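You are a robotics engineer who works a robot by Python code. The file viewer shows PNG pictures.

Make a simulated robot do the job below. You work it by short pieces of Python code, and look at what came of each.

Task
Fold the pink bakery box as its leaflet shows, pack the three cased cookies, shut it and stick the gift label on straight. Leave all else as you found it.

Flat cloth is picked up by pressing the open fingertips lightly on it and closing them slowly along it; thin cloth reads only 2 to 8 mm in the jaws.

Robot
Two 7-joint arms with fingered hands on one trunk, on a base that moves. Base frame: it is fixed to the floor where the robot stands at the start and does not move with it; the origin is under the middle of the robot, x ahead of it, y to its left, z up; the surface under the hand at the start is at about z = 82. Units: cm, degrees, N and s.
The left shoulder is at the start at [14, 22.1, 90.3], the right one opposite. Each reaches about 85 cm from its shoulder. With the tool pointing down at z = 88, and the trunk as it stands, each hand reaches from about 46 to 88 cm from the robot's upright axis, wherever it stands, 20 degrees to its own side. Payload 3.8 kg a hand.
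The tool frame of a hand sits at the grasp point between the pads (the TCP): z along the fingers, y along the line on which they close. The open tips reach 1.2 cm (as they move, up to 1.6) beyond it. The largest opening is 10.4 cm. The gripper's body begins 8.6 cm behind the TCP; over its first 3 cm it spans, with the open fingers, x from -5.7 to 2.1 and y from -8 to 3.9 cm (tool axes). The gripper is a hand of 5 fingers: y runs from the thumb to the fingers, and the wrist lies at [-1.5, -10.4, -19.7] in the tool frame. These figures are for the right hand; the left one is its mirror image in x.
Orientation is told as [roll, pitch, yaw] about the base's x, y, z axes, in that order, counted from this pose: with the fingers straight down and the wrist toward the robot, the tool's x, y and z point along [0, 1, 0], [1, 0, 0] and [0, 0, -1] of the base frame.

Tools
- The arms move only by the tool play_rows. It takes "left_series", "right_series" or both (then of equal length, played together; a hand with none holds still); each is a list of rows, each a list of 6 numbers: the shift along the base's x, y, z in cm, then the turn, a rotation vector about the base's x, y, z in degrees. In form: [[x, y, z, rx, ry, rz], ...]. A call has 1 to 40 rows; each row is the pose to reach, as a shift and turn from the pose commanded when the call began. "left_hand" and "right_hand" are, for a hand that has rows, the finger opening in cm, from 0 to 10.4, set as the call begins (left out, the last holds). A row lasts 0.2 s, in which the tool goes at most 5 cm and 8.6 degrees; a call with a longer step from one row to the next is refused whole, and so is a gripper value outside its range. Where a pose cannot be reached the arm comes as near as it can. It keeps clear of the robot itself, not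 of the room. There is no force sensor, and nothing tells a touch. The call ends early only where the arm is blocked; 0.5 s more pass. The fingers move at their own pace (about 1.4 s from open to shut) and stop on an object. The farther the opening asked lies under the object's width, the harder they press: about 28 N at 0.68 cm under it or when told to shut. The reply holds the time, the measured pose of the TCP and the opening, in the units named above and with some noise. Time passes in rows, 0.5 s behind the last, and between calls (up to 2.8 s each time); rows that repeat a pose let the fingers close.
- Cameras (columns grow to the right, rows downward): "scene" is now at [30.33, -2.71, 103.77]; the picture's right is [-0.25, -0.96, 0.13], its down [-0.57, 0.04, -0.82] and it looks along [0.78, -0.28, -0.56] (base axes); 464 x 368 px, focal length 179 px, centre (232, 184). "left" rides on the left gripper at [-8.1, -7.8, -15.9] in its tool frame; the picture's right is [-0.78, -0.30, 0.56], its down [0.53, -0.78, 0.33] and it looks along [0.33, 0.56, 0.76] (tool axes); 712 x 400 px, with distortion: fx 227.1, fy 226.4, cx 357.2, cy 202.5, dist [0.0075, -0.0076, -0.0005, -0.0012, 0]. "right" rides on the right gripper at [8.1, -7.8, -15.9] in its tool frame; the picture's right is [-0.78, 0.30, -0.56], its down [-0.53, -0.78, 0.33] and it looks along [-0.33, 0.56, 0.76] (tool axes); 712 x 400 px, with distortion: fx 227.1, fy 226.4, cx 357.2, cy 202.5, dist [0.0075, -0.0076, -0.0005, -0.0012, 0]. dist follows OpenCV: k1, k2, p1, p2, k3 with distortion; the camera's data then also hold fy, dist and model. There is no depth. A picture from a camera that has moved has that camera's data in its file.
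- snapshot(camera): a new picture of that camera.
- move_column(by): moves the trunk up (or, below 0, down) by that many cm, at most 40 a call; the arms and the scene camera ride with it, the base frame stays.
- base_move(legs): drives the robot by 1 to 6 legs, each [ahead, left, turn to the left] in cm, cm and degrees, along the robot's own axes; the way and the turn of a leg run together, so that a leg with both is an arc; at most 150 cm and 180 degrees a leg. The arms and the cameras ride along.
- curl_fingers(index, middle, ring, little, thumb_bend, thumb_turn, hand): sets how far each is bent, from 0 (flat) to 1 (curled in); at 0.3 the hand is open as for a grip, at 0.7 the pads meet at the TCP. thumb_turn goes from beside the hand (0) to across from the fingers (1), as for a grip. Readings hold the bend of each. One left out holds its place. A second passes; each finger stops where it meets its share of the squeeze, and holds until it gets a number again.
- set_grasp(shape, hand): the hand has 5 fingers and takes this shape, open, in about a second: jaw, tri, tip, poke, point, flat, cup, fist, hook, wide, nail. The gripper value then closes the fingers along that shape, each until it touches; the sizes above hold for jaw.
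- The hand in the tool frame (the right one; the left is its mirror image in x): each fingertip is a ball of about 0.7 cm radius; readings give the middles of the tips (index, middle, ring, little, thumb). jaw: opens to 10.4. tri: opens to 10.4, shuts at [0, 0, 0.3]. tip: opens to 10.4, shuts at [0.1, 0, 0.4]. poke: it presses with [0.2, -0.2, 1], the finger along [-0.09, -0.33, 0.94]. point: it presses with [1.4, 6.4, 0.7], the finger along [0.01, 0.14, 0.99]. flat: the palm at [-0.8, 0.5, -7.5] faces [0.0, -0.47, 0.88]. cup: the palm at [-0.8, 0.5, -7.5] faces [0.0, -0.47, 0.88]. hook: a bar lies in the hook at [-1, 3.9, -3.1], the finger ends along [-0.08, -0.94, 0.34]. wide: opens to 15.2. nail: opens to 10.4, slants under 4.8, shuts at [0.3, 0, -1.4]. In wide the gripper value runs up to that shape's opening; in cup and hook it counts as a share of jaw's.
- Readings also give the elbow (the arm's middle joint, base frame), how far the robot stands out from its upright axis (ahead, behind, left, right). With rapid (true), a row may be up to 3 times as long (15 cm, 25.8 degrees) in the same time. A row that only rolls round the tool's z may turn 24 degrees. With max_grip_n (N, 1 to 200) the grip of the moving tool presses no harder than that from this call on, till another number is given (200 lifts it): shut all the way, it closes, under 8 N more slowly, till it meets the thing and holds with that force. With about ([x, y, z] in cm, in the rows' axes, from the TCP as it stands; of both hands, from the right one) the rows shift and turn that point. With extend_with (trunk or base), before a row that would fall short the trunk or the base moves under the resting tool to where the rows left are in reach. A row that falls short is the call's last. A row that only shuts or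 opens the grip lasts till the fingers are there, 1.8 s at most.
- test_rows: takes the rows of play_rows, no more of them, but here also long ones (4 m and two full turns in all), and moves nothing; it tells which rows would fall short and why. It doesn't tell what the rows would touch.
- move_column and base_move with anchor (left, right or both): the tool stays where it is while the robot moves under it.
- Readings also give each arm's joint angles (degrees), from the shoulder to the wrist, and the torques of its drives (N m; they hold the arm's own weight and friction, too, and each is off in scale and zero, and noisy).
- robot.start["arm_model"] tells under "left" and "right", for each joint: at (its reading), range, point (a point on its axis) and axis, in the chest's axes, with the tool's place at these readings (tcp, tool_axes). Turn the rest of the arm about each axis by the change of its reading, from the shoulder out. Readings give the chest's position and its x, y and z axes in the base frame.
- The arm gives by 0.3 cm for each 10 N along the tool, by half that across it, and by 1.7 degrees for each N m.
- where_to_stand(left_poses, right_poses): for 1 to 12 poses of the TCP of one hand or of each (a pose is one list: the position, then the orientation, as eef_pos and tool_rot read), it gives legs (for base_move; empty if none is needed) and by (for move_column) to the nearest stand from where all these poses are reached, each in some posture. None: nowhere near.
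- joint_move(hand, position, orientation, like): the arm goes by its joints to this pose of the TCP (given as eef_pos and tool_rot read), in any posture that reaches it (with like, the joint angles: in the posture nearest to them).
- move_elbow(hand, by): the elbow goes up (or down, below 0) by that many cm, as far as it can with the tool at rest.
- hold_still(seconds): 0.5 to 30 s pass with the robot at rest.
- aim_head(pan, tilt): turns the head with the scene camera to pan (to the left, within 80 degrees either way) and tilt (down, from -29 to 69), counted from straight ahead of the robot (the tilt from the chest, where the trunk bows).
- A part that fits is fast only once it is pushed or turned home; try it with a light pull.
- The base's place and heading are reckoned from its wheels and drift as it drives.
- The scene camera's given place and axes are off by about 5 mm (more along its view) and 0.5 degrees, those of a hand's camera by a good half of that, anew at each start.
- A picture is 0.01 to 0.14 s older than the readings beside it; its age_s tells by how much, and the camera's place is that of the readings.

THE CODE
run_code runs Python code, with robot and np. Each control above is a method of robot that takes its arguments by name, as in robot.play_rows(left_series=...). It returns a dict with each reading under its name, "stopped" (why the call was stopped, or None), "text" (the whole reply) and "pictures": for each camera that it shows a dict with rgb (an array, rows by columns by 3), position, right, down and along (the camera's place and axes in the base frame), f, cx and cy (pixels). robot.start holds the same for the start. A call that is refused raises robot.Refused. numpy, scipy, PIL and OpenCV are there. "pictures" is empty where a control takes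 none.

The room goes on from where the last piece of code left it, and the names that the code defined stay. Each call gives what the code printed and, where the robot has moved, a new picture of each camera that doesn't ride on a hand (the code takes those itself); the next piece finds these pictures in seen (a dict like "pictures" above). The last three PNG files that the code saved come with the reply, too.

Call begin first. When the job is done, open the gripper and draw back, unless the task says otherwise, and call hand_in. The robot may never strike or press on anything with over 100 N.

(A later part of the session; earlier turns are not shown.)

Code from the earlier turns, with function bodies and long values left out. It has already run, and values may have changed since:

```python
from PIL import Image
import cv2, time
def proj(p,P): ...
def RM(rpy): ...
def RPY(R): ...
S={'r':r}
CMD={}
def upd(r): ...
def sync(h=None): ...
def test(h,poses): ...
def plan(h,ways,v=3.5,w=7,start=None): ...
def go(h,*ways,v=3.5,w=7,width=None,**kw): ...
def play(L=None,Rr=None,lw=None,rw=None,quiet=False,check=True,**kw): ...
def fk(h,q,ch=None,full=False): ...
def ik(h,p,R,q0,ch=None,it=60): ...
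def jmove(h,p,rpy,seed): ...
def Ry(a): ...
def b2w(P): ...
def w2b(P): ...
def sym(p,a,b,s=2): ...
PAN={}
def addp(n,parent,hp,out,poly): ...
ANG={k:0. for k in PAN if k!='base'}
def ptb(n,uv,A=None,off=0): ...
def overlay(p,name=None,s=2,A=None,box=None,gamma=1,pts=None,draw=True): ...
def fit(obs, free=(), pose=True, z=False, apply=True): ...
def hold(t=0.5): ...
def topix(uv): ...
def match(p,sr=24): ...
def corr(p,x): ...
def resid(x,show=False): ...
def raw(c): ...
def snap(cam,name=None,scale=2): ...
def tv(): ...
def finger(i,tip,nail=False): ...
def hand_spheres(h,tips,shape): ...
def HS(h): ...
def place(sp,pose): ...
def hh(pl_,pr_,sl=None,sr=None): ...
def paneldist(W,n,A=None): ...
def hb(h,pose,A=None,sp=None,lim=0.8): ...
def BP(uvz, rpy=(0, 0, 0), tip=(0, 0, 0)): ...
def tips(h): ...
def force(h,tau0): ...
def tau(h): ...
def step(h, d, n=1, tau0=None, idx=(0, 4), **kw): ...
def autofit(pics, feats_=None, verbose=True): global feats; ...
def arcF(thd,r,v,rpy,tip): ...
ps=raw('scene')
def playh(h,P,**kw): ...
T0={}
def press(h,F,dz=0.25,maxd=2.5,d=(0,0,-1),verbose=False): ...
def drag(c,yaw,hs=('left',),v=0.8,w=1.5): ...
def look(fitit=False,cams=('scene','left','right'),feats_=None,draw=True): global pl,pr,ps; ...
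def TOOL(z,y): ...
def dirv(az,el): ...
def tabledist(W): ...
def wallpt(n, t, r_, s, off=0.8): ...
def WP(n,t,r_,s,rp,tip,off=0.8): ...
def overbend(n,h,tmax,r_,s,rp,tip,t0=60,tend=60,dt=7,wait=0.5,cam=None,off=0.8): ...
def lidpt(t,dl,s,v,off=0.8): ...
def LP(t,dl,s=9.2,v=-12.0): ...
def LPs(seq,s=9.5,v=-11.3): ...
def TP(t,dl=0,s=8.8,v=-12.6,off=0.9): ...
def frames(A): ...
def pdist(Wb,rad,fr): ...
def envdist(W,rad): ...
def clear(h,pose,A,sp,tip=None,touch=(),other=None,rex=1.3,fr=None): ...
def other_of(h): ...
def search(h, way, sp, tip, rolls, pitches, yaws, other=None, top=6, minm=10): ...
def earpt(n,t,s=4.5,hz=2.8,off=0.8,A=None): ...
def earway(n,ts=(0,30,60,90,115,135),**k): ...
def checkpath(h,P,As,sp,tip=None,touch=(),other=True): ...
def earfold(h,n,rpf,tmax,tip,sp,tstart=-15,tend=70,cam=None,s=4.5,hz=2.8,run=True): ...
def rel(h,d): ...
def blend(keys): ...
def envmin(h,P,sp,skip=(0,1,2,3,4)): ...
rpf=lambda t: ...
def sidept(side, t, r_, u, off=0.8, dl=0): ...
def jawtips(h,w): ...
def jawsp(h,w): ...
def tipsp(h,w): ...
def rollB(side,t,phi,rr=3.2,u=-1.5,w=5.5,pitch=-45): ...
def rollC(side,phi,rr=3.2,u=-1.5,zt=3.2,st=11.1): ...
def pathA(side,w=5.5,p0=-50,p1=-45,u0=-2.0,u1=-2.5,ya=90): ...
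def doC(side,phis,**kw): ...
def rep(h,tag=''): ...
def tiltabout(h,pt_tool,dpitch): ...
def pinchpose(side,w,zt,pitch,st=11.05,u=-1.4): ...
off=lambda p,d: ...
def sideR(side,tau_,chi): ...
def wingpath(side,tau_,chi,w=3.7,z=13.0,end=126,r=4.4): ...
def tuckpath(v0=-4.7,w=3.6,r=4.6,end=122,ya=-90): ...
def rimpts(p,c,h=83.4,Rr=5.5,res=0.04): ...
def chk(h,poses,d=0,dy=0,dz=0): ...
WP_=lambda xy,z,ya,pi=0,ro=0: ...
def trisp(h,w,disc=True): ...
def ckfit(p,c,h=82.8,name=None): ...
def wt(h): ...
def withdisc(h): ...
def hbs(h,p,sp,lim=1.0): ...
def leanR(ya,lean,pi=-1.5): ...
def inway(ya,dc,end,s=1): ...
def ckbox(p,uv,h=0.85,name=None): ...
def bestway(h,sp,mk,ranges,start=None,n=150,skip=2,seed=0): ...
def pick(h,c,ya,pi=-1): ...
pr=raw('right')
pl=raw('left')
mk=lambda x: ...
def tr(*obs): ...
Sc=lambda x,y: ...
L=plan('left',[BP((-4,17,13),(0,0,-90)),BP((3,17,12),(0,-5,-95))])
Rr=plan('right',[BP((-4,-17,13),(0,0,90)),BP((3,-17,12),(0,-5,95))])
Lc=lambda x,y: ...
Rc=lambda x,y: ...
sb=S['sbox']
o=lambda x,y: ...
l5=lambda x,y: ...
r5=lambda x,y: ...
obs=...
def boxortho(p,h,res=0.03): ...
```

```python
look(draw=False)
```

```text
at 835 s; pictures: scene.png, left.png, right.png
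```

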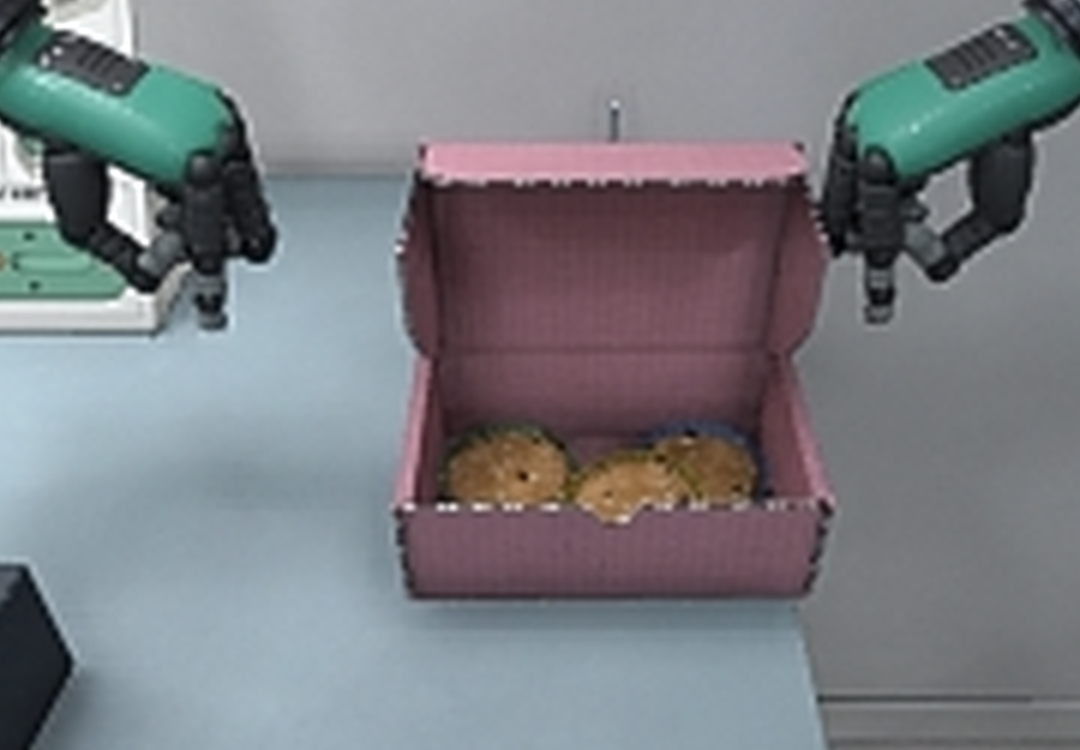

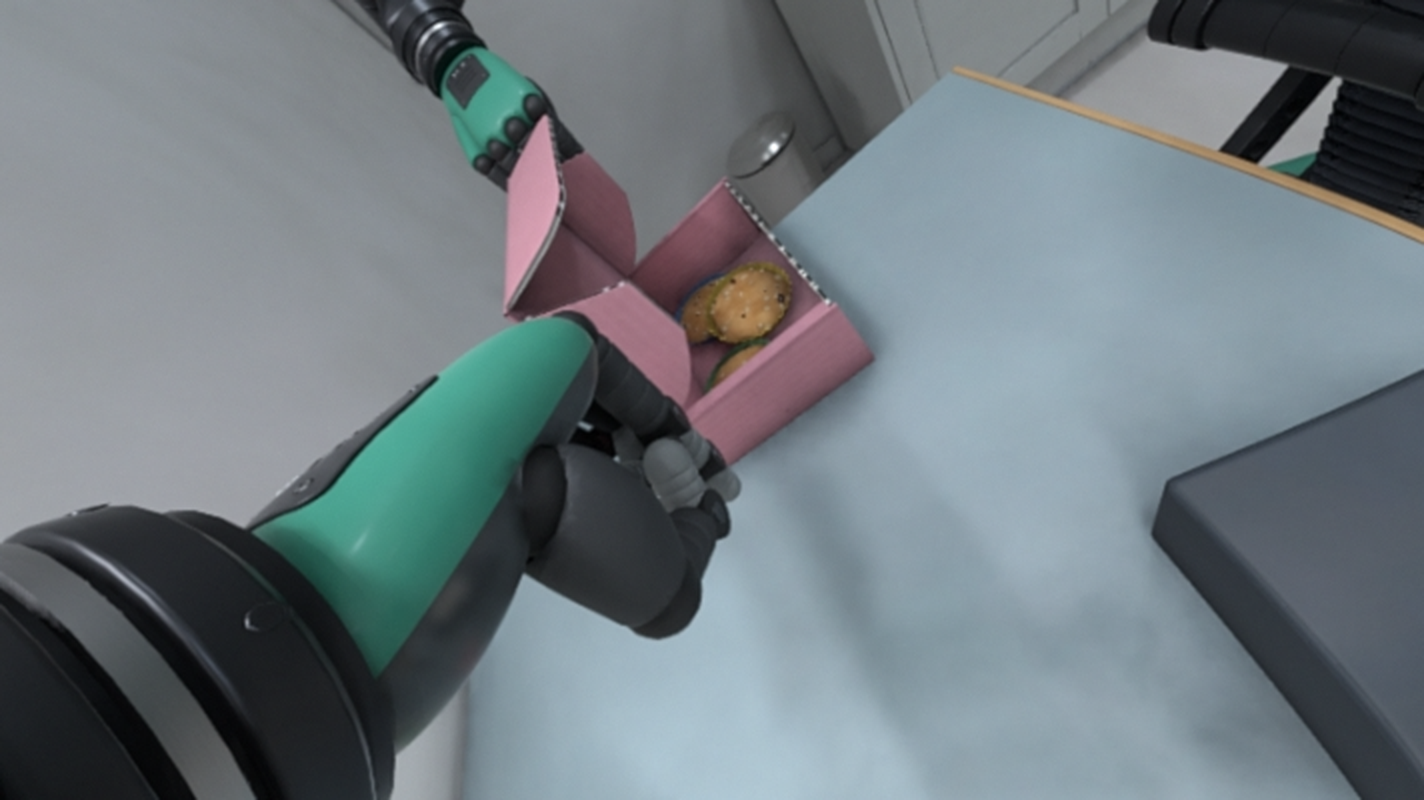

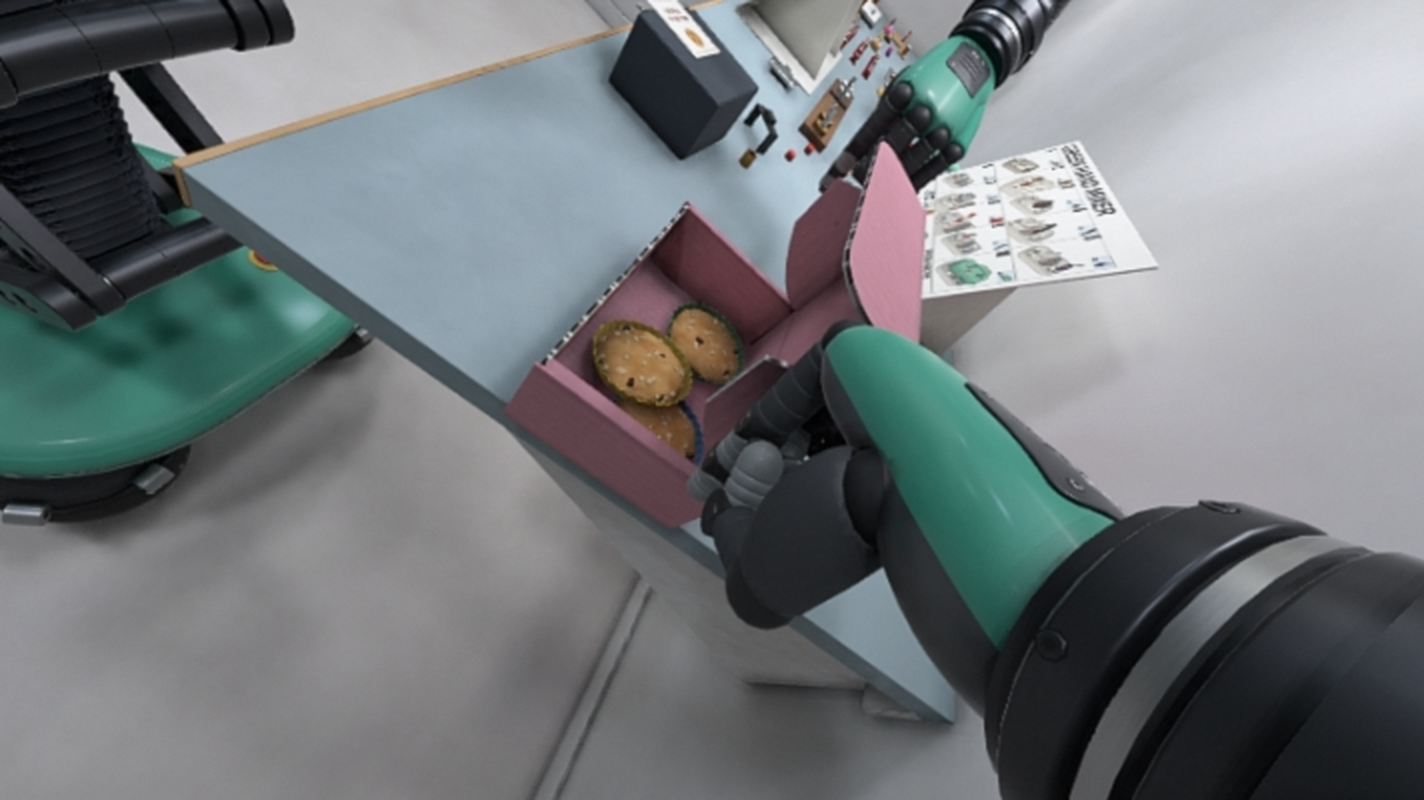

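```python
sb=S['sbox']; o=lambda x,y:(x+sb[0]*6,y+sb[1]*6)
obs=[(pl,2,'base',(-6.5,10.35),(874,357)),(pr,2,'base',(-6.5,-10.35),(505,412)),(pr,2,'base',(6.5,-10.35),(675,527)),(pl,2,'F',(-12.85,10),(829,304)),(pr,2,'F',(-12.85,-10),(545,362)),(pr,2,'F',(-12.85,10),(687,206)),
(ps,6,'base',(-6.5,10.35),o(409,597)),(ps,6,'base',(-6.5,-10.35),o(814,597)),(pl,2,'wL',(22.8,14.85),(626,282)),(pr,2,'wR',(22.8,-14.85),(766,357)),(ps,6,'wL',(22.8,14.85),o(399,256)),(pl,2,'lid',(25.5,9.15),(505,315))]
fit(obs,free=('lid','wL','wR'))
go('right',rel('right',(-1,-5,0)),BP((-2,-27,10),(0,-45,90)),quiet=True)
go('left',rel('left',(-2,2,5)),quiet=True)
upd(robot.set_grasp(shape='jaw',hand='right'))
play(Rr=[CMD['right']]*5,rw=3,quiet=True); hold(0.5)
sp_=HS('right'); tm=np.array(S['r']['right_fingertips'][1])
for pi_ in (-45,-55,-65): print(pi_,hb('right',BP((1,-11.15,2.8),(0,pi_,90),tm),sp=sp_,lim=0.6),chk('right',[BP((1,-14,2.8),(0,pi_,90),tm)]),envdist(place(sp_,BP((1,-5,2.8),(0,pi_,90),tm))[:,:3],sp_[:,3]).min())
```

```text
shift [ 1.02 -2.88 -0.   -0.52] {'lid': np.float64(0.6), 'wL': np.float64(83.6), 'wR': np.float64(80.4)} res [0.14 0.09 0.27 0.16 0.05 0.11 0.15 0.39 0.24 0.04 0.16 0.2 ]
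{'c': array([ 79.38, -35.29,  82.2 ]), 'yaw': np.float64(7.202575239005777)}
-45 {'eFR': (0.5, 'index', 'out'), 'eBR': (0.3, 'middle', 'out'), 'sR': (-0.2, 'middle', 'out'), 'tR': (0.4, 'middle', 'in'), 'iR': (0.4, 'middle', 'in')} [(4, 15, 6)] -0.74
-55 {'eFR': (0.5, 'index', 'out'), 'eBR': (0.4, 'middle', 'out'), 'sR': (-0.0, 'index', 'out'), 'iR': (0.4, 'index', 'in')} [(-1, 15, 11)] -0.78
-65 {'eFR': (0.5, 'index', 'out'), 'eBR': (0.4, 'middle', 'out'), 'sR': (0.0, 'index', 'out'), 'iR': (0.4, 'index', 'in')} [(-1, 12, 25)] -0.85
at 843 s; pictures: scene
```

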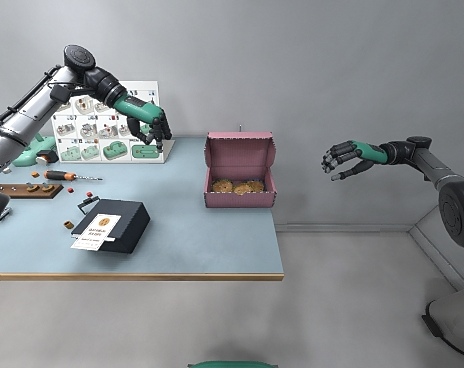

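```python
rp=(0,3,3)
Q=plan('right',[BP((-9,-18,12),(0,-15,55)),BP((-8,-6,11),(0,0,15)),BP((-6.4,-2.5,9.5),rp),BP((-6.35,-2.5,4.6),rp)],v=2.5)
checkpath('right',Q,ANG,jawsp('right',3.0))
play(Rr=Q,rw=3.0,quiet=True); T0['right']=tau('right'); print(tips('right'))
play(Rr=[CMD['right']]*4,rw=0,max_grip_n=12,quiet=True); hold(0.5); rep('right')
drag((78.5,-29.5),6.2,('right',),v=0.6)
play(Rr=[CMD['right']]*4,rw=3.0,quiet=True)
go('right',rel('right',(0,0,5.5)),BP((-9,-10,12),(0,0,40)),BP((-4,-20,13),(0,-5,85)),v=2.5,quiet=True)
go('left',BP((-3,21,14),(0,-5,-90)),quiet=True)
look()
```

```text
min clearance 1.37 ('F', 'index') at 16 of 18
Traceback (most recent call last):
  File "code179", line 4, in <module>
    play(Rr=Q,rw=3.0,quiet=True); T0['right']=tau('right'); print(tips('right'))
    ~~~~^^^^^^^^^^^^^^^^^^^^^^^^
  File "code14", line 13, in play
    if 'fall short' in t: raise RuntimeError('chunk %d: '%i+t)
                          ^^^^^^^^^^^^^^^^^^^^^^^^^^^^^^^^^^^^
RuntimeError: chunk 0: right hand would fall short: row 1, 2, 3, 4, 5, 6, 7, 8, 9, 10, 11, 12, 13, 14, 15, 16, 17, 18 (row 1: joint 4, 6 at its end (1 is at the shoulder); short by 1.5 cm and 6.0 degrees; another posture of the arm reaches the last pose; with extend_with the robot looks for a place from which the rows are in reach)
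right fingertips at the last pose, as now bent (base frame): [[75.4, -37.5, 86.3], [75.7, -39.1, 86.3], [76.0, -40.8, 86.7], [76.6, -42.2, 87.9], [71.0, -38.9, 86.6]]
at 843 s; pictures: scene
```

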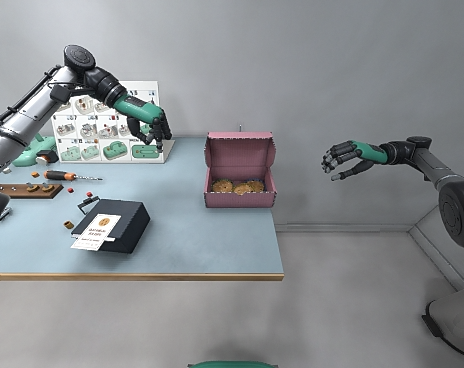

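```python
look()
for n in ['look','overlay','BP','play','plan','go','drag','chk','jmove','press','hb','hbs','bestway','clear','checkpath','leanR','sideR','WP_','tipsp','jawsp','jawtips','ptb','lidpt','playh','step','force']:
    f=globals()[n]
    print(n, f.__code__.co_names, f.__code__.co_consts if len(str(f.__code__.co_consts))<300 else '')
print(PAN.keys())
```

```text
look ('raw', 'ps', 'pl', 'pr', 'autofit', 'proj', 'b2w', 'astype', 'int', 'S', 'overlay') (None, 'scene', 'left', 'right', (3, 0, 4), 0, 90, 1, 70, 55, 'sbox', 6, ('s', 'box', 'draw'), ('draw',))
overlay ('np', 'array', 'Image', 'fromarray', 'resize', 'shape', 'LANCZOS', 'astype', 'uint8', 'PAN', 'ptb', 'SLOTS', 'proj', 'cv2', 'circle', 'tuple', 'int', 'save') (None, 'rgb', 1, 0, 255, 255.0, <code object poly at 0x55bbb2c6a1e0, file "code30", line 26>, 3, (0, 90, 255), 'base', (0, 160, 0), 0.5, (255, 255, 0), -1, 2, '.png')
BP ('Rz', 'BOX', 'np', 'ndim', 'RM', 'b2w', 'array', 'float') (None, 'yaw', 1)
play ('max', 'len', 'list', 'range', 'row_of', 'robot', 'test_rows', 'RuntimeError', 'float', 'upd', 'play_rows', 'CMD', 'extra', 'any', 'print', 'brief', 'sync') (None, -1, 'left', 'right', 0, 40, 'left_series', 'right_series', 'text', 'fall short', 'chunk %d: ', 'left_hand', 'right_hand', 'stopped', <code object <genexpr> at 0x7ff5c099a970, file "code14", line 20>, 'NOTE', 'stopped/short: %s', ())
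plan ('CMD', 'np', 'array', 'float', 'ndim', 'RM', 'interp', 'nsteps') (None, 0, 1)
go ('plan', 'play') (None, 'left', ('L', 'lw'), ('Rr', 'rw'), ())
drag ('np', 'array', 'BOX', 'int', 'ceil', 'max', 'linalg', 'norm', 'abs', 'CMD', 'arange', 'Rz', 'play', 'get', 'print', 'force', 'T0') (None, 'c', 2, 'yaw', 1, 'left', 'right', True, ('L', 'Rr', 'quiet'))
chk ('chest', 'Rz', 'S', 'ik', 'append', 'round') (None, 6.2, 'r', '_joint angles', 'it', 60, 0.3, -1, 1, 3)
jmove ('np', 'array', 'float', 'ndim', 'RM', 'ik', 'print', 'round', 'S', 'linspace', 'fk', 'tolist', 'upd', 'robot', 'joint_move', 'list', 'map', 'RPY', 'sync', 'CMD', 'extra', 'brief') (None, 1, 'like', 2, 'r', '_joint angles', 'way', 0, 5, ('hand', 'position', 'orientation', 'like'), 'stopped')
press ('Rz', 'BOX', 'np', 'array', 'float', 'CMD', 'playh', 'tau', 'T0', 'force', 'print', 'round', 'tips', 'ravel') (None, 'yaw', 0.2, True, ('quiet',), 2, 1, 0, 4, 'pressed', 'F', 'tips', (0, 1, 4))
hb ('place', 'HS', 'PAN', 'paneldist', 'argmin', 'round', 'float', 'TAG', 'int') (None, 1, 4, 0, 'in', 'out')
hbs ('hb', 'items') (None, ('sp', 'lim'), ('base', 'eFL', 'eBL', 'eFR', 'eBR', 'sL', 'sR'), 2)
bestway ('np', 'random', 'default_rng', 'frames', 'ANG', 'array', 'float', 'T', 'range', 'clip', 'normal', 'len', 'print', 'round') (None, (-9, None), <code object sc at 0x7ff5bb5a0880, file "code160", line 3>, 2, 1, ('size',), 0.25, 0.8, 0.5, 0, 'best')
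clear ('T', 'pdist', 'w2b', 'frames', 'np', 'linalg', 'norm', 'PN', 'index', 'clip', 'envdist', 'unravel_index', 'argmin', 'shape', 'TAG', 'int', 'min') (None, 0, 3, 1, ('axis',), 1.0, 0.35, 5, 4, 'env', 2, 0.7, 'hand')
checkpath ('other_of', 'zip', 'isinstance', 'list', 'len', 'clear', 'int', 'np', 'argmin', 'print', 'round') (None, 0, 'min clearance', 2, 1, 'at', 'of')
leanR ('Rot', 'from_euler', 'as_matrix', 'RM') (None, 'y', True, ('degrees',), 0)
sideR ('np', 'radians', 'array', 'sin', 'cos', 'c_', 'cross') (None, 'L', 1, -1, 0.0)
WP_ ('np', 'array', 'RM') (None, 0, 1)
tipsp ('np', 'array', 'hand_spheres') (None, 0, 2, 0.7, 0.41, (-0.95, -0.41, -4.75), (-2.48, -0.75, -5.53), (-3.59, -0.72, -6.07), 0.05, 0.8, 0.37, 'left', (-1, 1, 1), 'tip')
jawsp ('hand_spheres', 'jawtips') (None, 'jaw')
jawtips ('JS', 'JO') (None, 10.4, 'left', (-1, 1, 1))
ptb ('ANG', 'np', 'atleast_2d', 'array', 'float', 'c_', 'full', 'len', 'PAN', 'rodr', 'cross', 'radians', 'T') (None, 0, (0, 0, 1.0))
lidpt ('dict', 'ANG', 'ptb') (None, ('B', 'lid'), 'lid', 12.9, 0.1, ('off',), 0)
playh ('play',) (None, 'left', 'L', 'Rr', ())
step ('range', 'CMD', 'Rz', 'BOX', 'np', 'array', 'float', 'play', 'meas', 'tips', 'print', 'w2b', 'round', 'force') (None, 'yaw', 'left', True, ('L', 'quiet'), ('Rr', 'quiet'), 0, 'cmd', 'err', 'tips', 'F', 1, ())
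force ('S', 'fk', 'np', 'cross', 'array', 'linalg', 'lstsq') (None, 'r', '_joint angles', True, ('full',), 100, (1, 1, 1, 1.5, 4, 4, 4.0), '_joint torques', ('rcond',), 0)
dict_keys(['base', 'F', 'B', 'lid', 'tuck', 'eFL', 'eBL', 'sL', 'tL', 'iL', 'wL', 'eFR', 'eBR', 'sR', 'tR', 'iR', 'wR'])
at 843 s; pictures: scene.png, left.png, right.png
```

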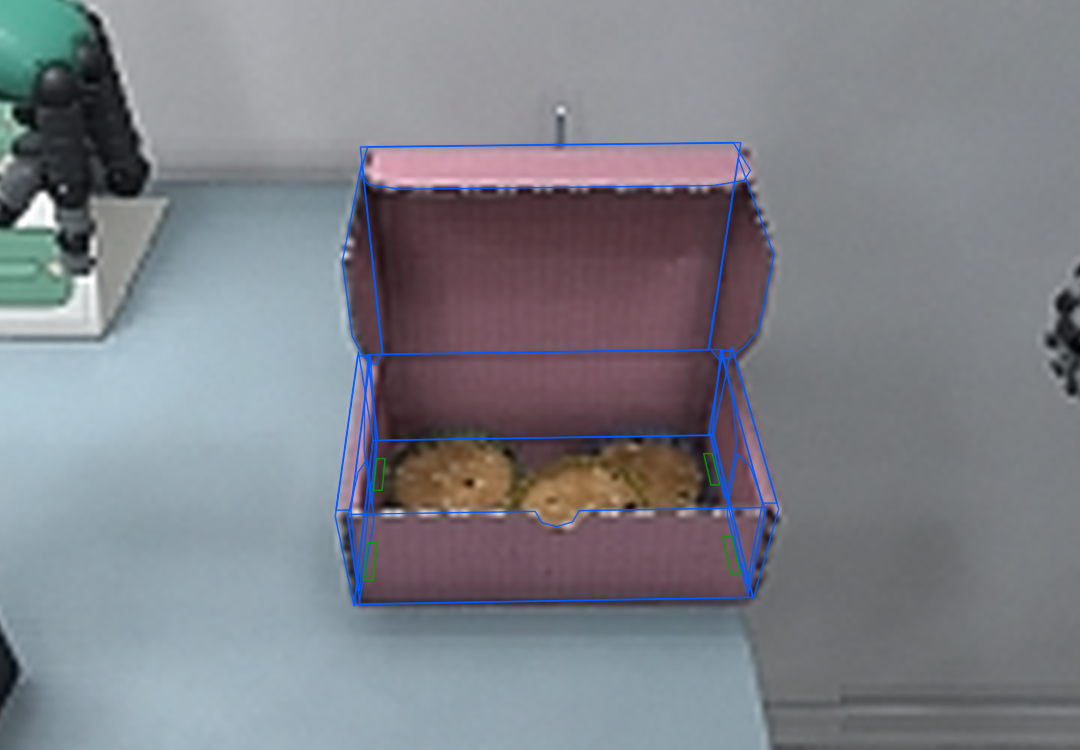

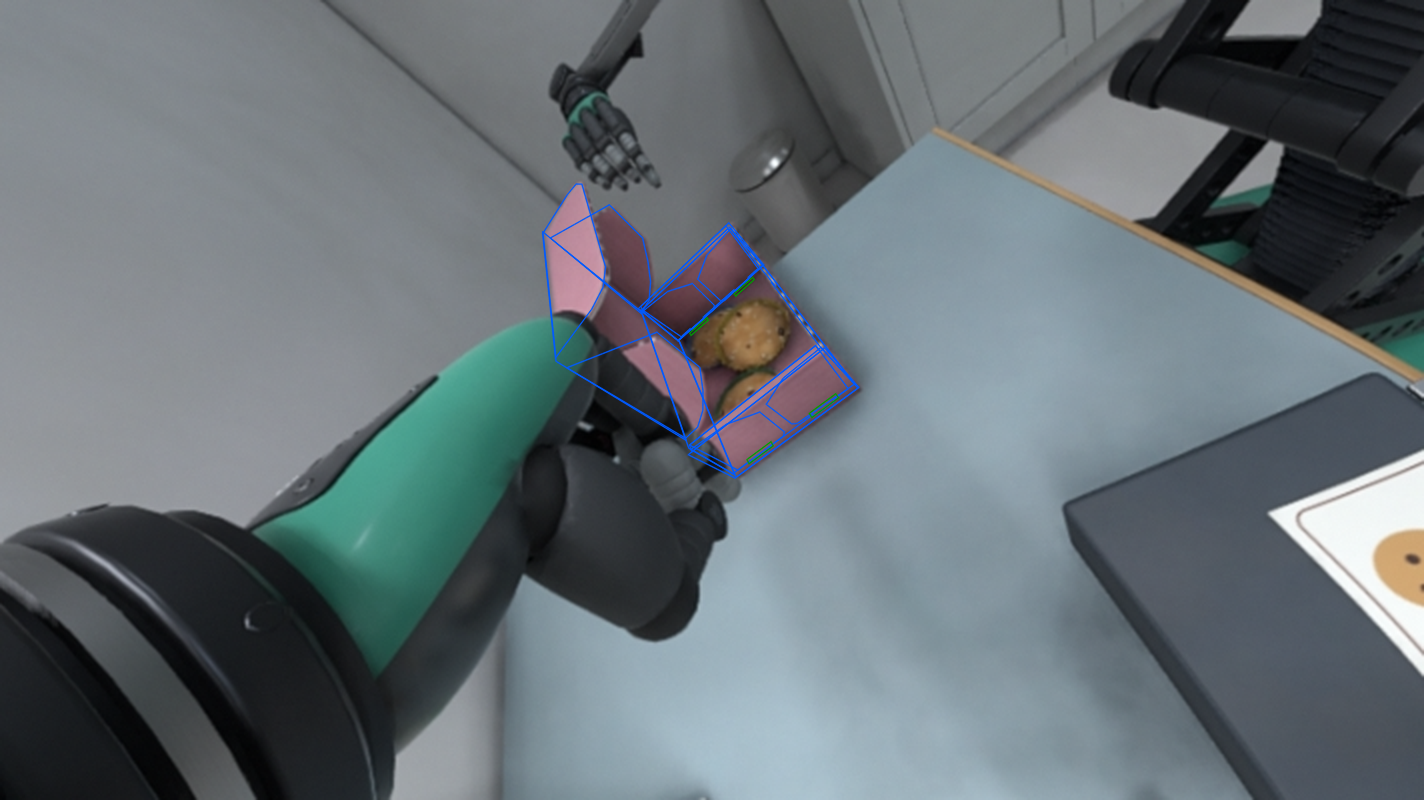

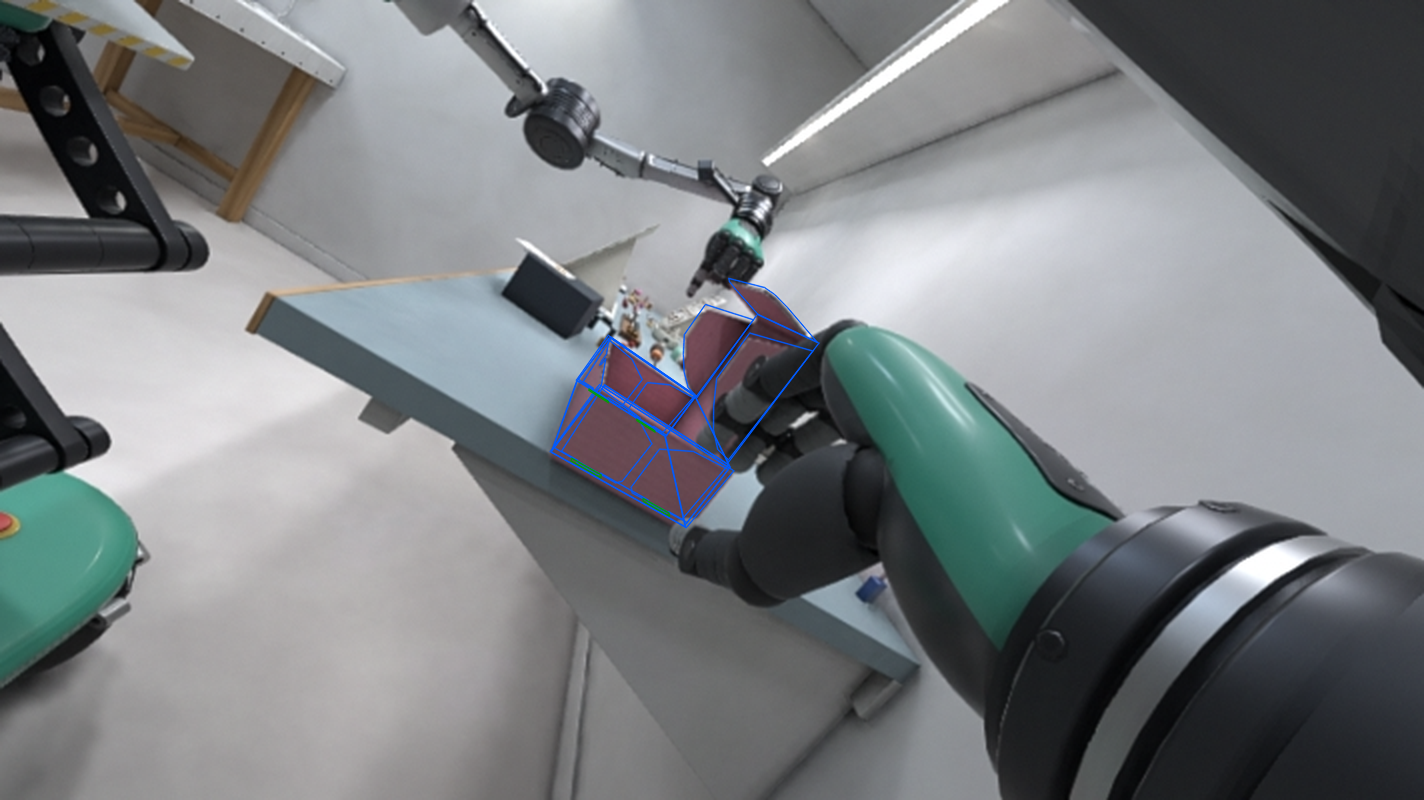

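```python
sync()
p0,R0=CMD['right']
print(p0,RPY(R0))
for d in [(-8,0,3),(-8,3,5),(-10,0,0),(-6,4,6)]:
    P=plan('right',[(p0+np.array(d),R0)],v=1.5)
    r=test('right',P)
    print(d, r if isinstance(r,str) else r)
    print(chk('right',P))
print(robot.start['arm_model']['right'])
```

```text
[ 80.5  -62.11  92.06] [0. 0. 0.]
(-8, 0, 3) right hand would fall short: row 1, 2, 3, 4, 5, 6 (row 1: joint 4, 6 at its end (1 is at the shoulder); short by 1.1 cm and 0.0 degrees; another posture of the arm reaches the last pose; with extend_with the robot looks for a place from which the rows are in reach)
right fingertips at the last pose, as now bent (base frame): [[71.9, -60.5, 96.5], [73.6, -60.2, 96.5], [75.3, -60.3, 96.8], [76.8, -60.8, 97.9], [72.9, -63.6, 93.4]]
[(-1, 28, 2), (-1, 5, 2), (-1, 10, 2), (-1, 11, 2), (-1, 10, 2), (-1, 10, 2)]
(-8, 3, 5) right hand would fall short: row 1, 2, 3, 4, 5, 6, 7 (row 1: joint 4, 6 at its end (1 is at the shoulder); short by 1.1 cm and 0.0 degrees; another posture of the arm reaches the last pose; with extend_with the robot looks for a place from which the rows are in reach)
right fingertips at the last pose, as now bent (base frame): [[71.9, -57.5, 98.5], [73.6, -57.2, 98.5], [75.3, -57.3, 98.8], [76.8, -57.8, 99.9], [72.9, -60.6, 95.4]]
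[(-1, 28, 2), (-1, 5, 2), (-1, 10, 2), (-1, 11, 2), (-1, 11, 2), (-1, 11, 2), (-1, 12, 2)]
(-10, 0, 0) right hand would fall short: row 1, 2, 3, 4, 5, 6, 7 (row 1: joint 4, 6 at its end (1 is at the shoulder); short by 1.1 cm and 0.0 degrees; another posture of the arm reaches the last pose; with extend_with the robot looks for a place from which the rows are in reach)
right fingertips at the last pose, as now bent (base frame): [[69.9, -60.5, 93.5], [71.6, -60.2, 93.5], [73.3, -60.3, 93.8], [74.8, -60.8, 94.9], [70.9, -63.6, 90.4]]
[(-1, 28, 2), (-1, 4, 2), (-1, 17, 2), (-1, 26, 2), (-1, 7, 2), (-1, -3, 2), (-1, -15, 2)]
(-6, 4, 6) right hand would fall short: row 1, 2, 3, 4, 5, 6, 7 (row 1: joint 4, 6 at its end (1 is at the shoulder); short by 0.8 cm and 0.0 degrees; another posture of the arm reaches the last pose; with extend_with the robot looks for a place from which the rows are in reach)
right fingertips at the last pose, as now bent (base frame): [[73.9, -56.5, 99.5], [75.6, -56.2, 99.5], [77.3, -56.3, 99.8], [78.8, -56.8, 100.9], [74.9, -59.6, 96.4]]
[(-1, 27, 2), (-1, 11, 2), (-1, 12, 2), (-1, 11, 2), (-1, 12, 2), (-1, 13, 2), (-1, 14, 2)]
{'at': [27.16, 124.97, 42.65, 94.98, 116.97, -87.39, 27.29], 'range': [[-66.0, 170.0], [-23.0, 147.0], [-147.0, 147.0], [2.0, 144.0], [-164.0, 164.0], [-115.0, 115.0], [-172.0, 172.0]], 'point': [[3.96, -15.21, 0.01], [3.96, -22.11, 0.01], [1.66, -29.29, 4.48], [-2.51, -44.89, 17.36], [1.25, -42.4, 27.28], [10.66, -32.18, 44.74], [15.63, -32.18, 42.38]], 'axis': [[0.0, -1.0, 0.0], [-0.8895, 0.0, -0.4569], [-0.2619, -0.8194, 0.5099], [-0.8781, 0.4215, 0.2265], [0.4218, 0.458, 0.7825], [0.1967, -0.8887, 0.4142], [0.9034, 0.0001, -0.4288]], 'slides': [False, False, False, False, False, False, False], 'tcp': [29.05, -30.68, 32.1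], 'tool_axes': [[-0.0001, 1.0, 0.0001], [0.8861, 0.0, 0.4635], [0.4635, 0.0002, -0.8861]]}
at 843 s; pictures: scene
```

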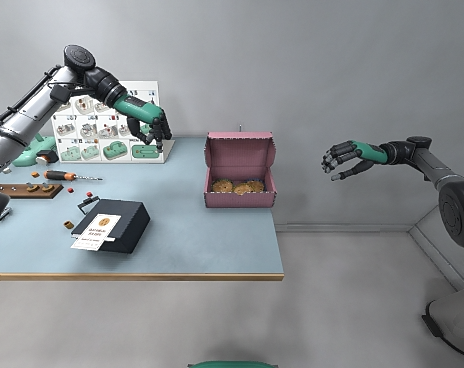

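```python
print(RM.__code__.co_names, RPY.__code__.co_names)
R0=np.array([[0,1,0],[1,0,0],[0,0,-1.]]).T
sync()
pa,Ra=CMD['right']
print(pa,RPY(Ra))
for d,rp in [((-8,0,5),(0,-35,60)),((-10,2,6),(0,-25,40)),((-10,4,8),(0,-15,20)),((-6,2,6),(0,-30,60))]:
    P=plan('right',[(pa+np.array(d),RM(rp))],v=1.5,w=5)
    print(d,rp, test('right',P).split('\n')[0])
```

```text
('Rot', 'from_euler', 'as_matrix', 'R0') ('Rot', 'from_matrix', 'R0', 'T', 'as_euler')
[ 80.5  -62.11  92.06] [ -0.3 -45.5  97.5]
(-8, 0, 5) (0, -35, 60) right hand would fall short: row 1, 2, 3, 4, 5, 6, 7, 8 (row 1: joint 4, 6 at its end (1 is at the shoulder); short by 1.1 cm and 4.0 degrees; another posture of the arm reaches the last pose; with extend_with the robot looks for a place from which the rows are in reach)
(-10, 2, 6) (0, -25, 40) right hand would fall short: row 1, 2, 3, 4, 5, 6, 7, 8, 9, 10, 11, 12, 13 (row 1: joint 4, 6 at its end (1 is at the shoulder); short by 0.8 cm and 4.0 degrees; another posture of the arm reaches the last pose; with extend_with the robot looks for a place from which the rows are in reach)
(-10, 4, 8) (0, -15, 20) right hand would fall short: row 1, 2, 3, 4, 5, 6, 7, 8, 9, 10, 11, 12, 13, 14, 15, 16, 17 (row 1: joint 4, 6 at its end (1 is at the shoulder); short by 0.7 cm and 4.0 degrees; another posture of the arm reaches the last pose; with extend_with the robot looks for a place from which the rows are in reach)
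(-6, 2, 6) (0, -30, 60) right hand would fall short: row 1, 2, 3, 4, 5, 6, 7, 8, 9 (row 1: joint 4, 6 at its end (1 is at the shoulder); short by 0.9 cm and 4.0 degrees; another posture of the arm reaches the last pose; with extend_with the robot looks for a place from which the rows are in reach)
at 843 s; pictures: scene
```

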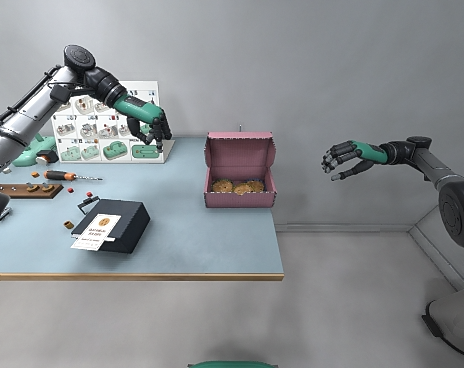

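```python
q0=np.array(S['r']['right_joint angles'])
print(fk('right',q0))
for tgt,rp in [((68,-62,100),(0,-30,70)),((64,-58,102),(0,-15,30)),((62,-52,102),(0,0,6))]:
    for seed in ([64,40,-55,115,70,-72,20],[70,30,-30,70,100,-90,-60]):
        res=ik('right',np.array(tgt,float),RM(rp),np.array(seed,float))
        print(tgt,rp,[np.round(x,1) for x in res])
        q=res[0]
        print('   way',[np.round(fk('right',q0+(q-q0)*t)[0],0).tolist() for t in np.linspace(0,1,6)])
```

```text
(array([ 80.49, -62.07,  92.11]), array([[-0.99, -0.09, -0.09],
       [-0.13,  0.7 ,  0.7 ],
       [-0.  ,  0.71, -0.7 ]]))
(68, -62, 100) (0, -30, 70) [array([ 74.8,  94.7, -63.9, 111.1, 152.2, -51.1, -70.5]), np.float64(0.0), np.float64(11.8)]
   way [[80.0, -62.0, 92.0], [85.0, -69.0, 98.0], [85.0, -72.0, 103.0], [82.0, -71.0, 105.0], [76.0, -67.0, 103.0], [68.0, -62.0, 100.0]]
(68, -62, 100) (0, -30, 70) [array([ 17.9,  53.5,  18.2, 111.1, 111.2, -78. , -44.7]), np.float64(0.0), np.float64(32.9)]
   way [[80.0, -62.0, 92.0], [81.0, -64.0, 91.0], [81.0, -66.0, 91.0], [78.0, -67.0, 94.0], [74.0, -66.0, 97.0], [68.0, -62.0, 100.0]]
(64, -58, 102) (0, -15, 30) [array([ 64.1, 102.5, -38.3, 142.7,  84.8, -45.6,  28.8]), np.float64(0.0), np.float64(1.3)]
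   way [[80.0, -62.0, 92.0], [84.0, -72.0, 97.0], [84.0, -77.0, 103.0], [81.0, -75.0, 107.0], [75.0, -68.0, 107.0], [64.0, -58.0, 102.0]]
(64, -58, 102) (0, -15, 30) [array([  3.1,  73.6,  29.3, 142.7,  76. , -68. ,  24.2]), np.float64(0.0), np.float64(1.3)]
   way [[80.0, -62.0, 92.0], [81.0, -68.0, 90.0], [79.0, -73.0, 91.0], [76.0, -75.0, 96.0], [72.0, -70.0, 101.0], [64.0, -58.0, 102.0]]
(62, -52, 102) (0, 0, 6) [array([101.7,  66.5, -67. , 139.6,  73.3, -93.6,  69.7]), np.float64(0.0), np.float64(4.4)]
   way [[80.0, -62.0, 92.0], [82.0, -65.0, 100.0], [80.0, -64.0, 106.0], [76.0, -61.0, 109.0], [70.0, -56.0, 107.0], [62.0, -52.0, 102.0]]
(62, -52, 102) (0, 0, 6) [array([101.4,  66.5, -66.7, 139.6,  73.3, -93.7,  69.6]), np.float64(0.0), np.float64(4.4)]
   way [[80.0, -62.0, 92.0], [82.0, -65.0, 100.0], [80.0, -64.0, 106.0], [76.0, -61.0, 108.0], [70.0, -56.0, 107.0], [62.0, -52.0, 102.0]]
at 843 s; pictures: none, as the robot has not moved
```

```python
try:
    jmove('right',(68,-62,100),(0,-30,70),[50,75,-25,111,130,-65,-55])
except Exception as e: print('ERR',e)
print(S['r']['right_joint angles'],S['r']['right_elbow'],S['r']['chest position'])
```

```text
like [ 74.49  94.74 -63.59 111.1  152.29 -51.11 -70.51] 0.0 11.7
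way [[80.0, -62.0, 92.0], [85.0, -71.0, 99.0], [84.0, -72.0, 104.0], [78.0, -68.0, 104.0], [68.0, -62.0, 100.0]]
[65.4, 95.1, -55.4, 111.0, 153.7, -50.8, -72.0] None []
right pos [ 68.01 -62.    99.96] rpy [  0.1 -30.1  70.3] err [ 0.01  0.   -0.04] [0.12 0.05 0.35] w 2.97 elbow [31.42, -90.07, 112.55]
[65.4, 95.1, -55.4, 111.0, 153.7, -50.8, -72.0] [31.42, -90.07, 112.55] [21.55, -39.68, 111.9]
at 846 s; pictures: scene
```

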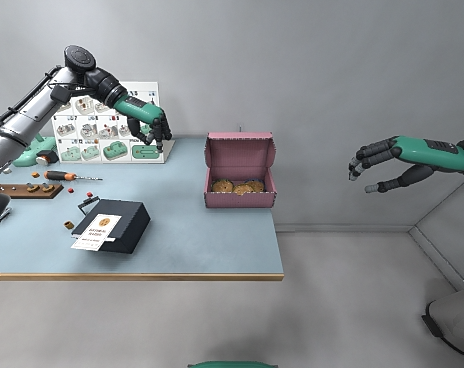

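```python
sp=jawsp('right',3)
w1=BP((-9,-18,17),(0,-10,25)); w2=BP((-7.5,-2.5,12),(0,3,3)); w3=BP((-6.35,-2.5,9),(0,3,3)); w4=BP((-6.35,-2.5,4.6),(0,3,3))
P=plan('right',[w1,w2,w3],v=2.5,w=6); P2=plan('right',[w4],v=1.0,start=w3)
print(test('right',P+P2).split('\n')[0]); print(chk('right',P+P2))
checkpath('right',P+P2,ANG,sp)
print(hbs('right',w4,sp))
print(jawtips('right',3))
```

```text
every row is in reach
[(19, 94, 114), (27, 94, 117), (25, 92, 119), (23, 89, 121), (21, 83, 123), (20, 77, 124), (20, 74, 124), (20, 71, 124), (20, 66, 124), (21, 62, 123), (22, 57, 122), (24, 52, 120), (27, 46, 117), (30, 41, 114), (29, 36, 110), (30, 35, 109), (31, 35, 107), (31, 35, 107), (31, 35, 107), (31, 34, 107), (32, 34, 107), (32, 34, 107)]
min clearance 1.4 ('F', 'index') at 19 of 22
{}
[[ 0.6   2.2   0.37]
 [-1.1   2.2   0.4 ]
 [-2.73  2.3   0.  ]
 [-4.23  2.36 -1.4 ]
 [ 0.   -2.3   0.27]]
at 846 s; pictures: scene
```

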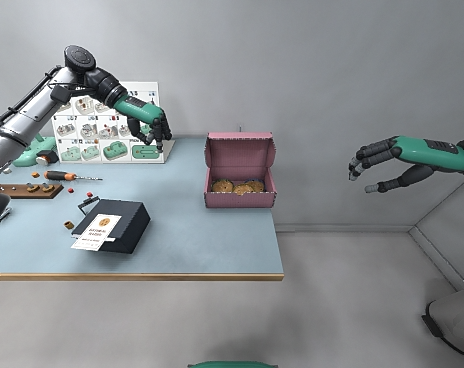

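```python
play(Rr=P)
look(cams=('scene','right','left'))
rep('right')
```

```text
right pos [ 73.62 -38.66  91.13] rpy [-0.2  2.9 10. ] err [ 0.23 -0.09 -0.07] [-0.18 -0.13 -0.19] w 2.97 elbow [53.96, -71.58, 103.03]
 w 2.97 idx [-3.91 -1.92  8.42] mid [-3.88 -3.6   8.46] ring [-3.79 -5.3   8.77] th [-8.48 -2.75  8.63] F [-3.4  2.4  3.3]
at 850 s; pictures: scene, scene.png, left.png, right.png
```

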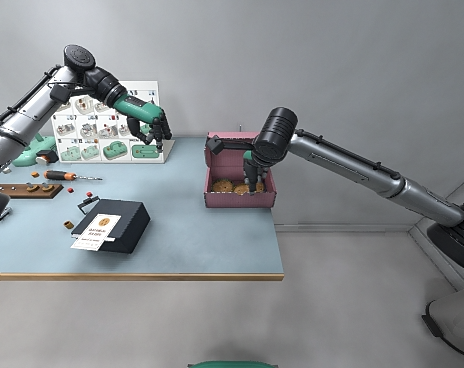

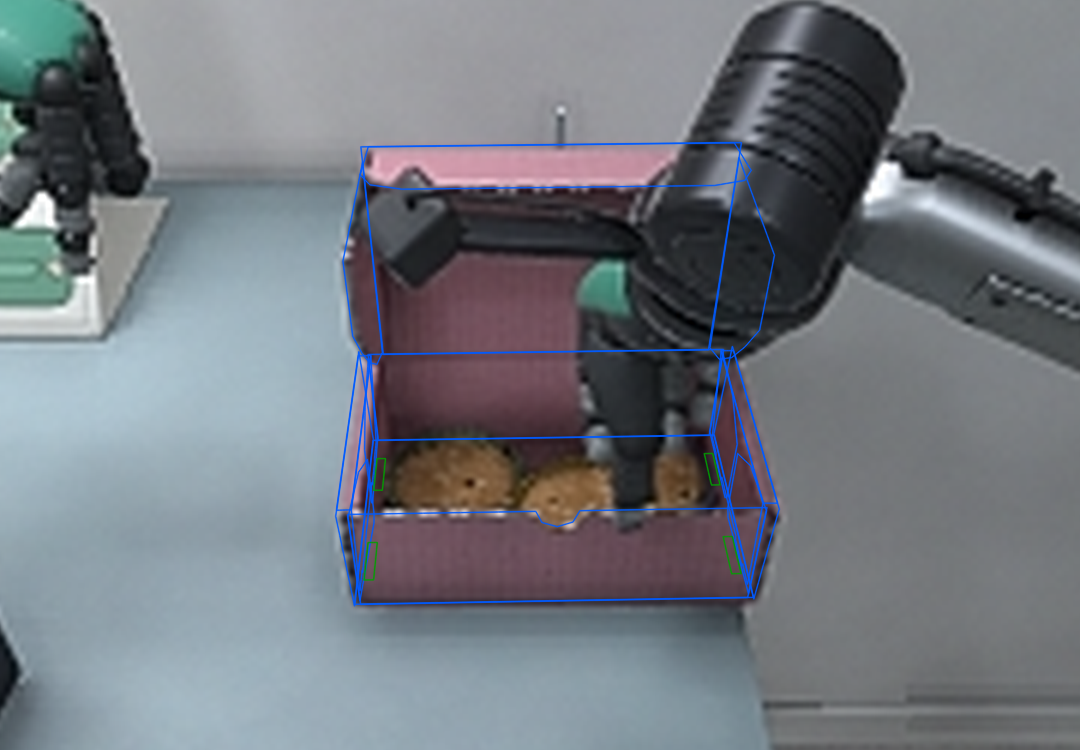

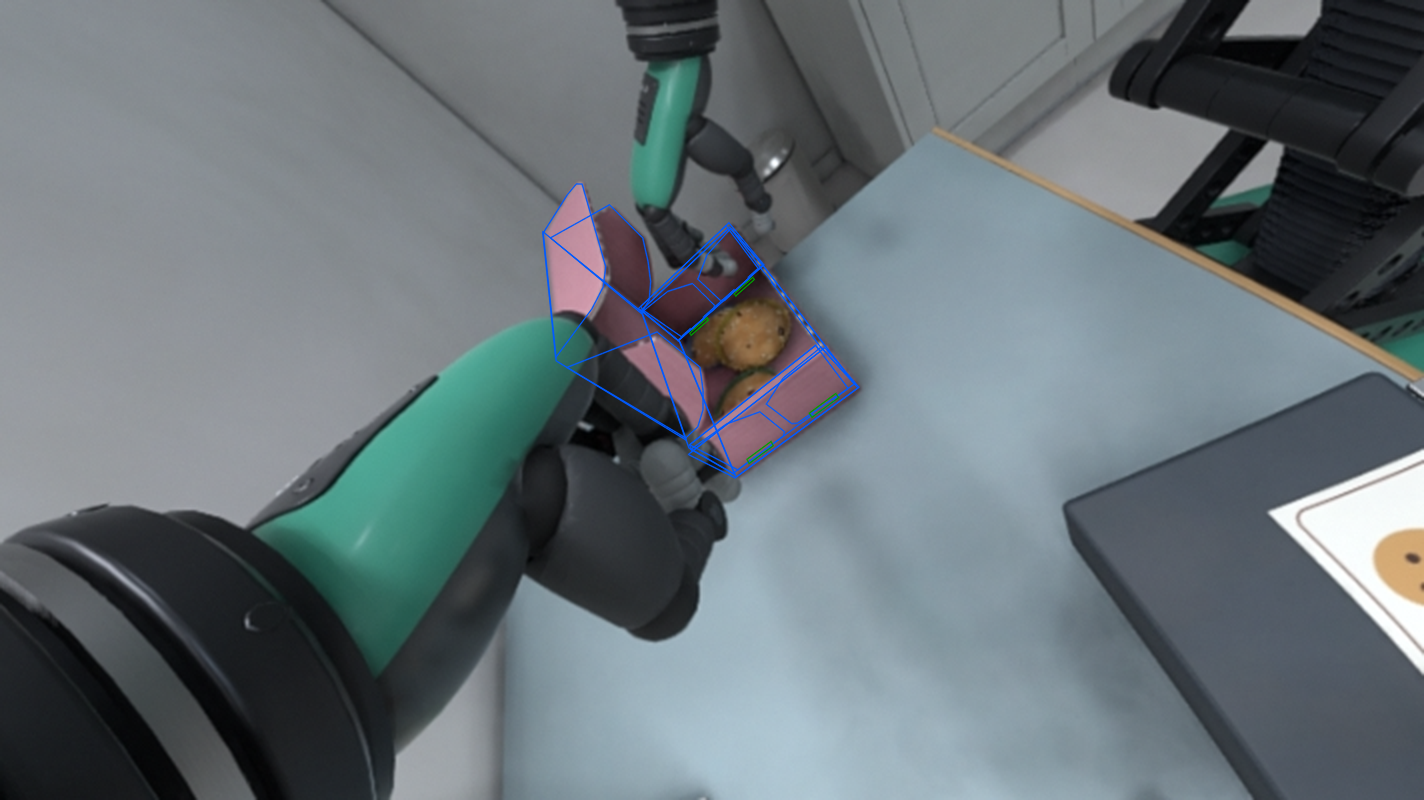

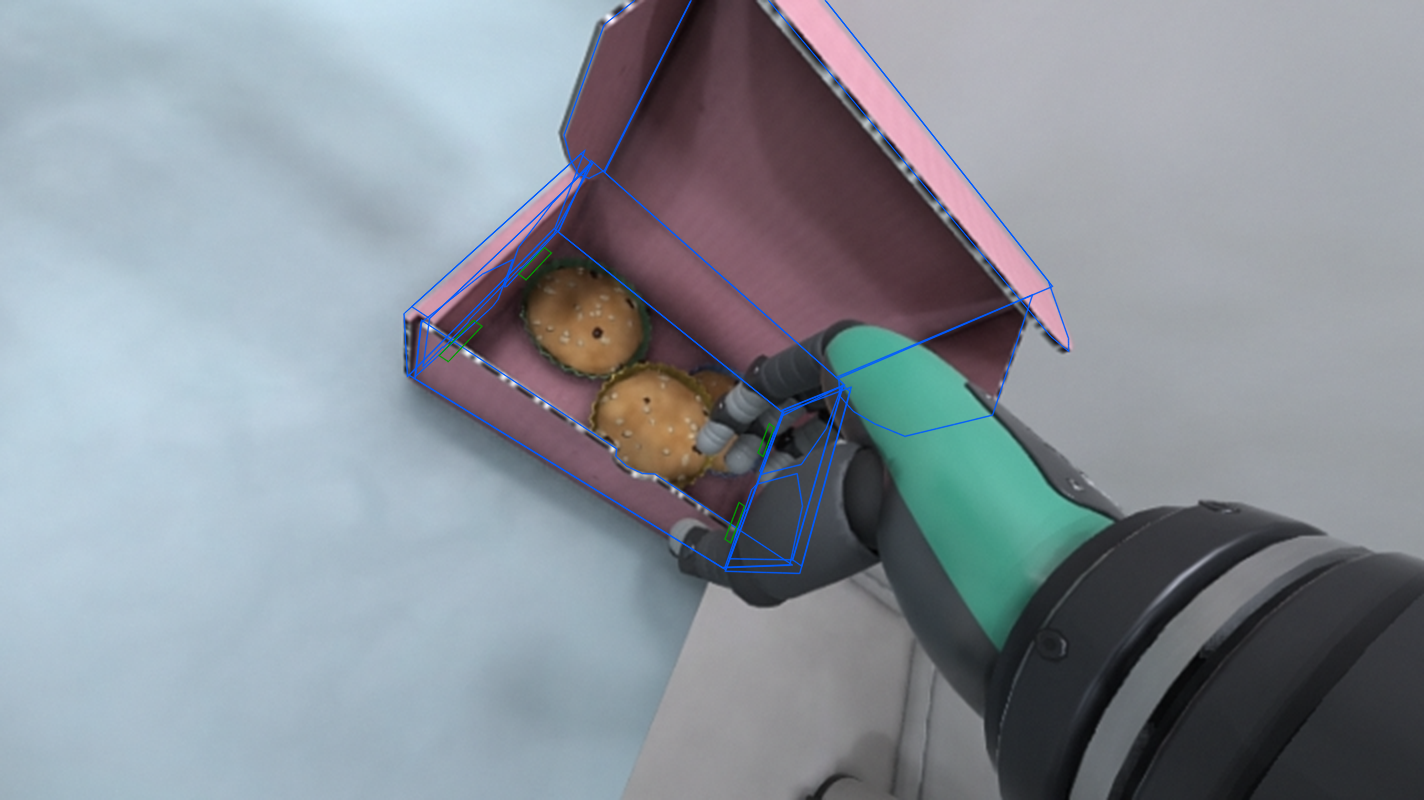

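```python
P2=plan('right',[BP((-6.45,-2.5,4.7),(0,3,3))],v=1.0)
play(Rr=P2); T0['right']=tau('right'); rep('right')
play(Rr=[CMD['right']]*6,rw=0,max_grip_n=12); rep('right')
look(cams=('left','right'))
```

```text
right pos [ 73.22 -38.68  86.98] rpy [-0.2  2.8 10.1] err [-0.07 -0.1   0.08] [-0.16 -0.23 -0.09] w 2.97 elbow [53.14, -72.02, 101.05]
 w 2.97 idx [-4.31 -1.89  4.28] mid [-4.27 -3.57  4.32] ring [-4.18 -5.26  4.62] th [-8.88 -2.72  4.47] F [0. 0. 0.]
right pos [ 73.21 -38.66  86.97] rpy [-0.1  2.8 10.2] err [-0.08 -0.08  0.07] [-0.06 -0.21  0.  ] w 0.01 elbow [53.14, -72.02, 101.05]
 w 0.01 idx [-6.04 -2.01  4.37] mid [-5.91 -3.65  4.38] ring [-6.1  -5.31  4.76] th [-7.44 -2.49  4.6 ] F [ 0.1  0.7 -0.6]
at 854 s; pictures: scene, left.png, right.png
```

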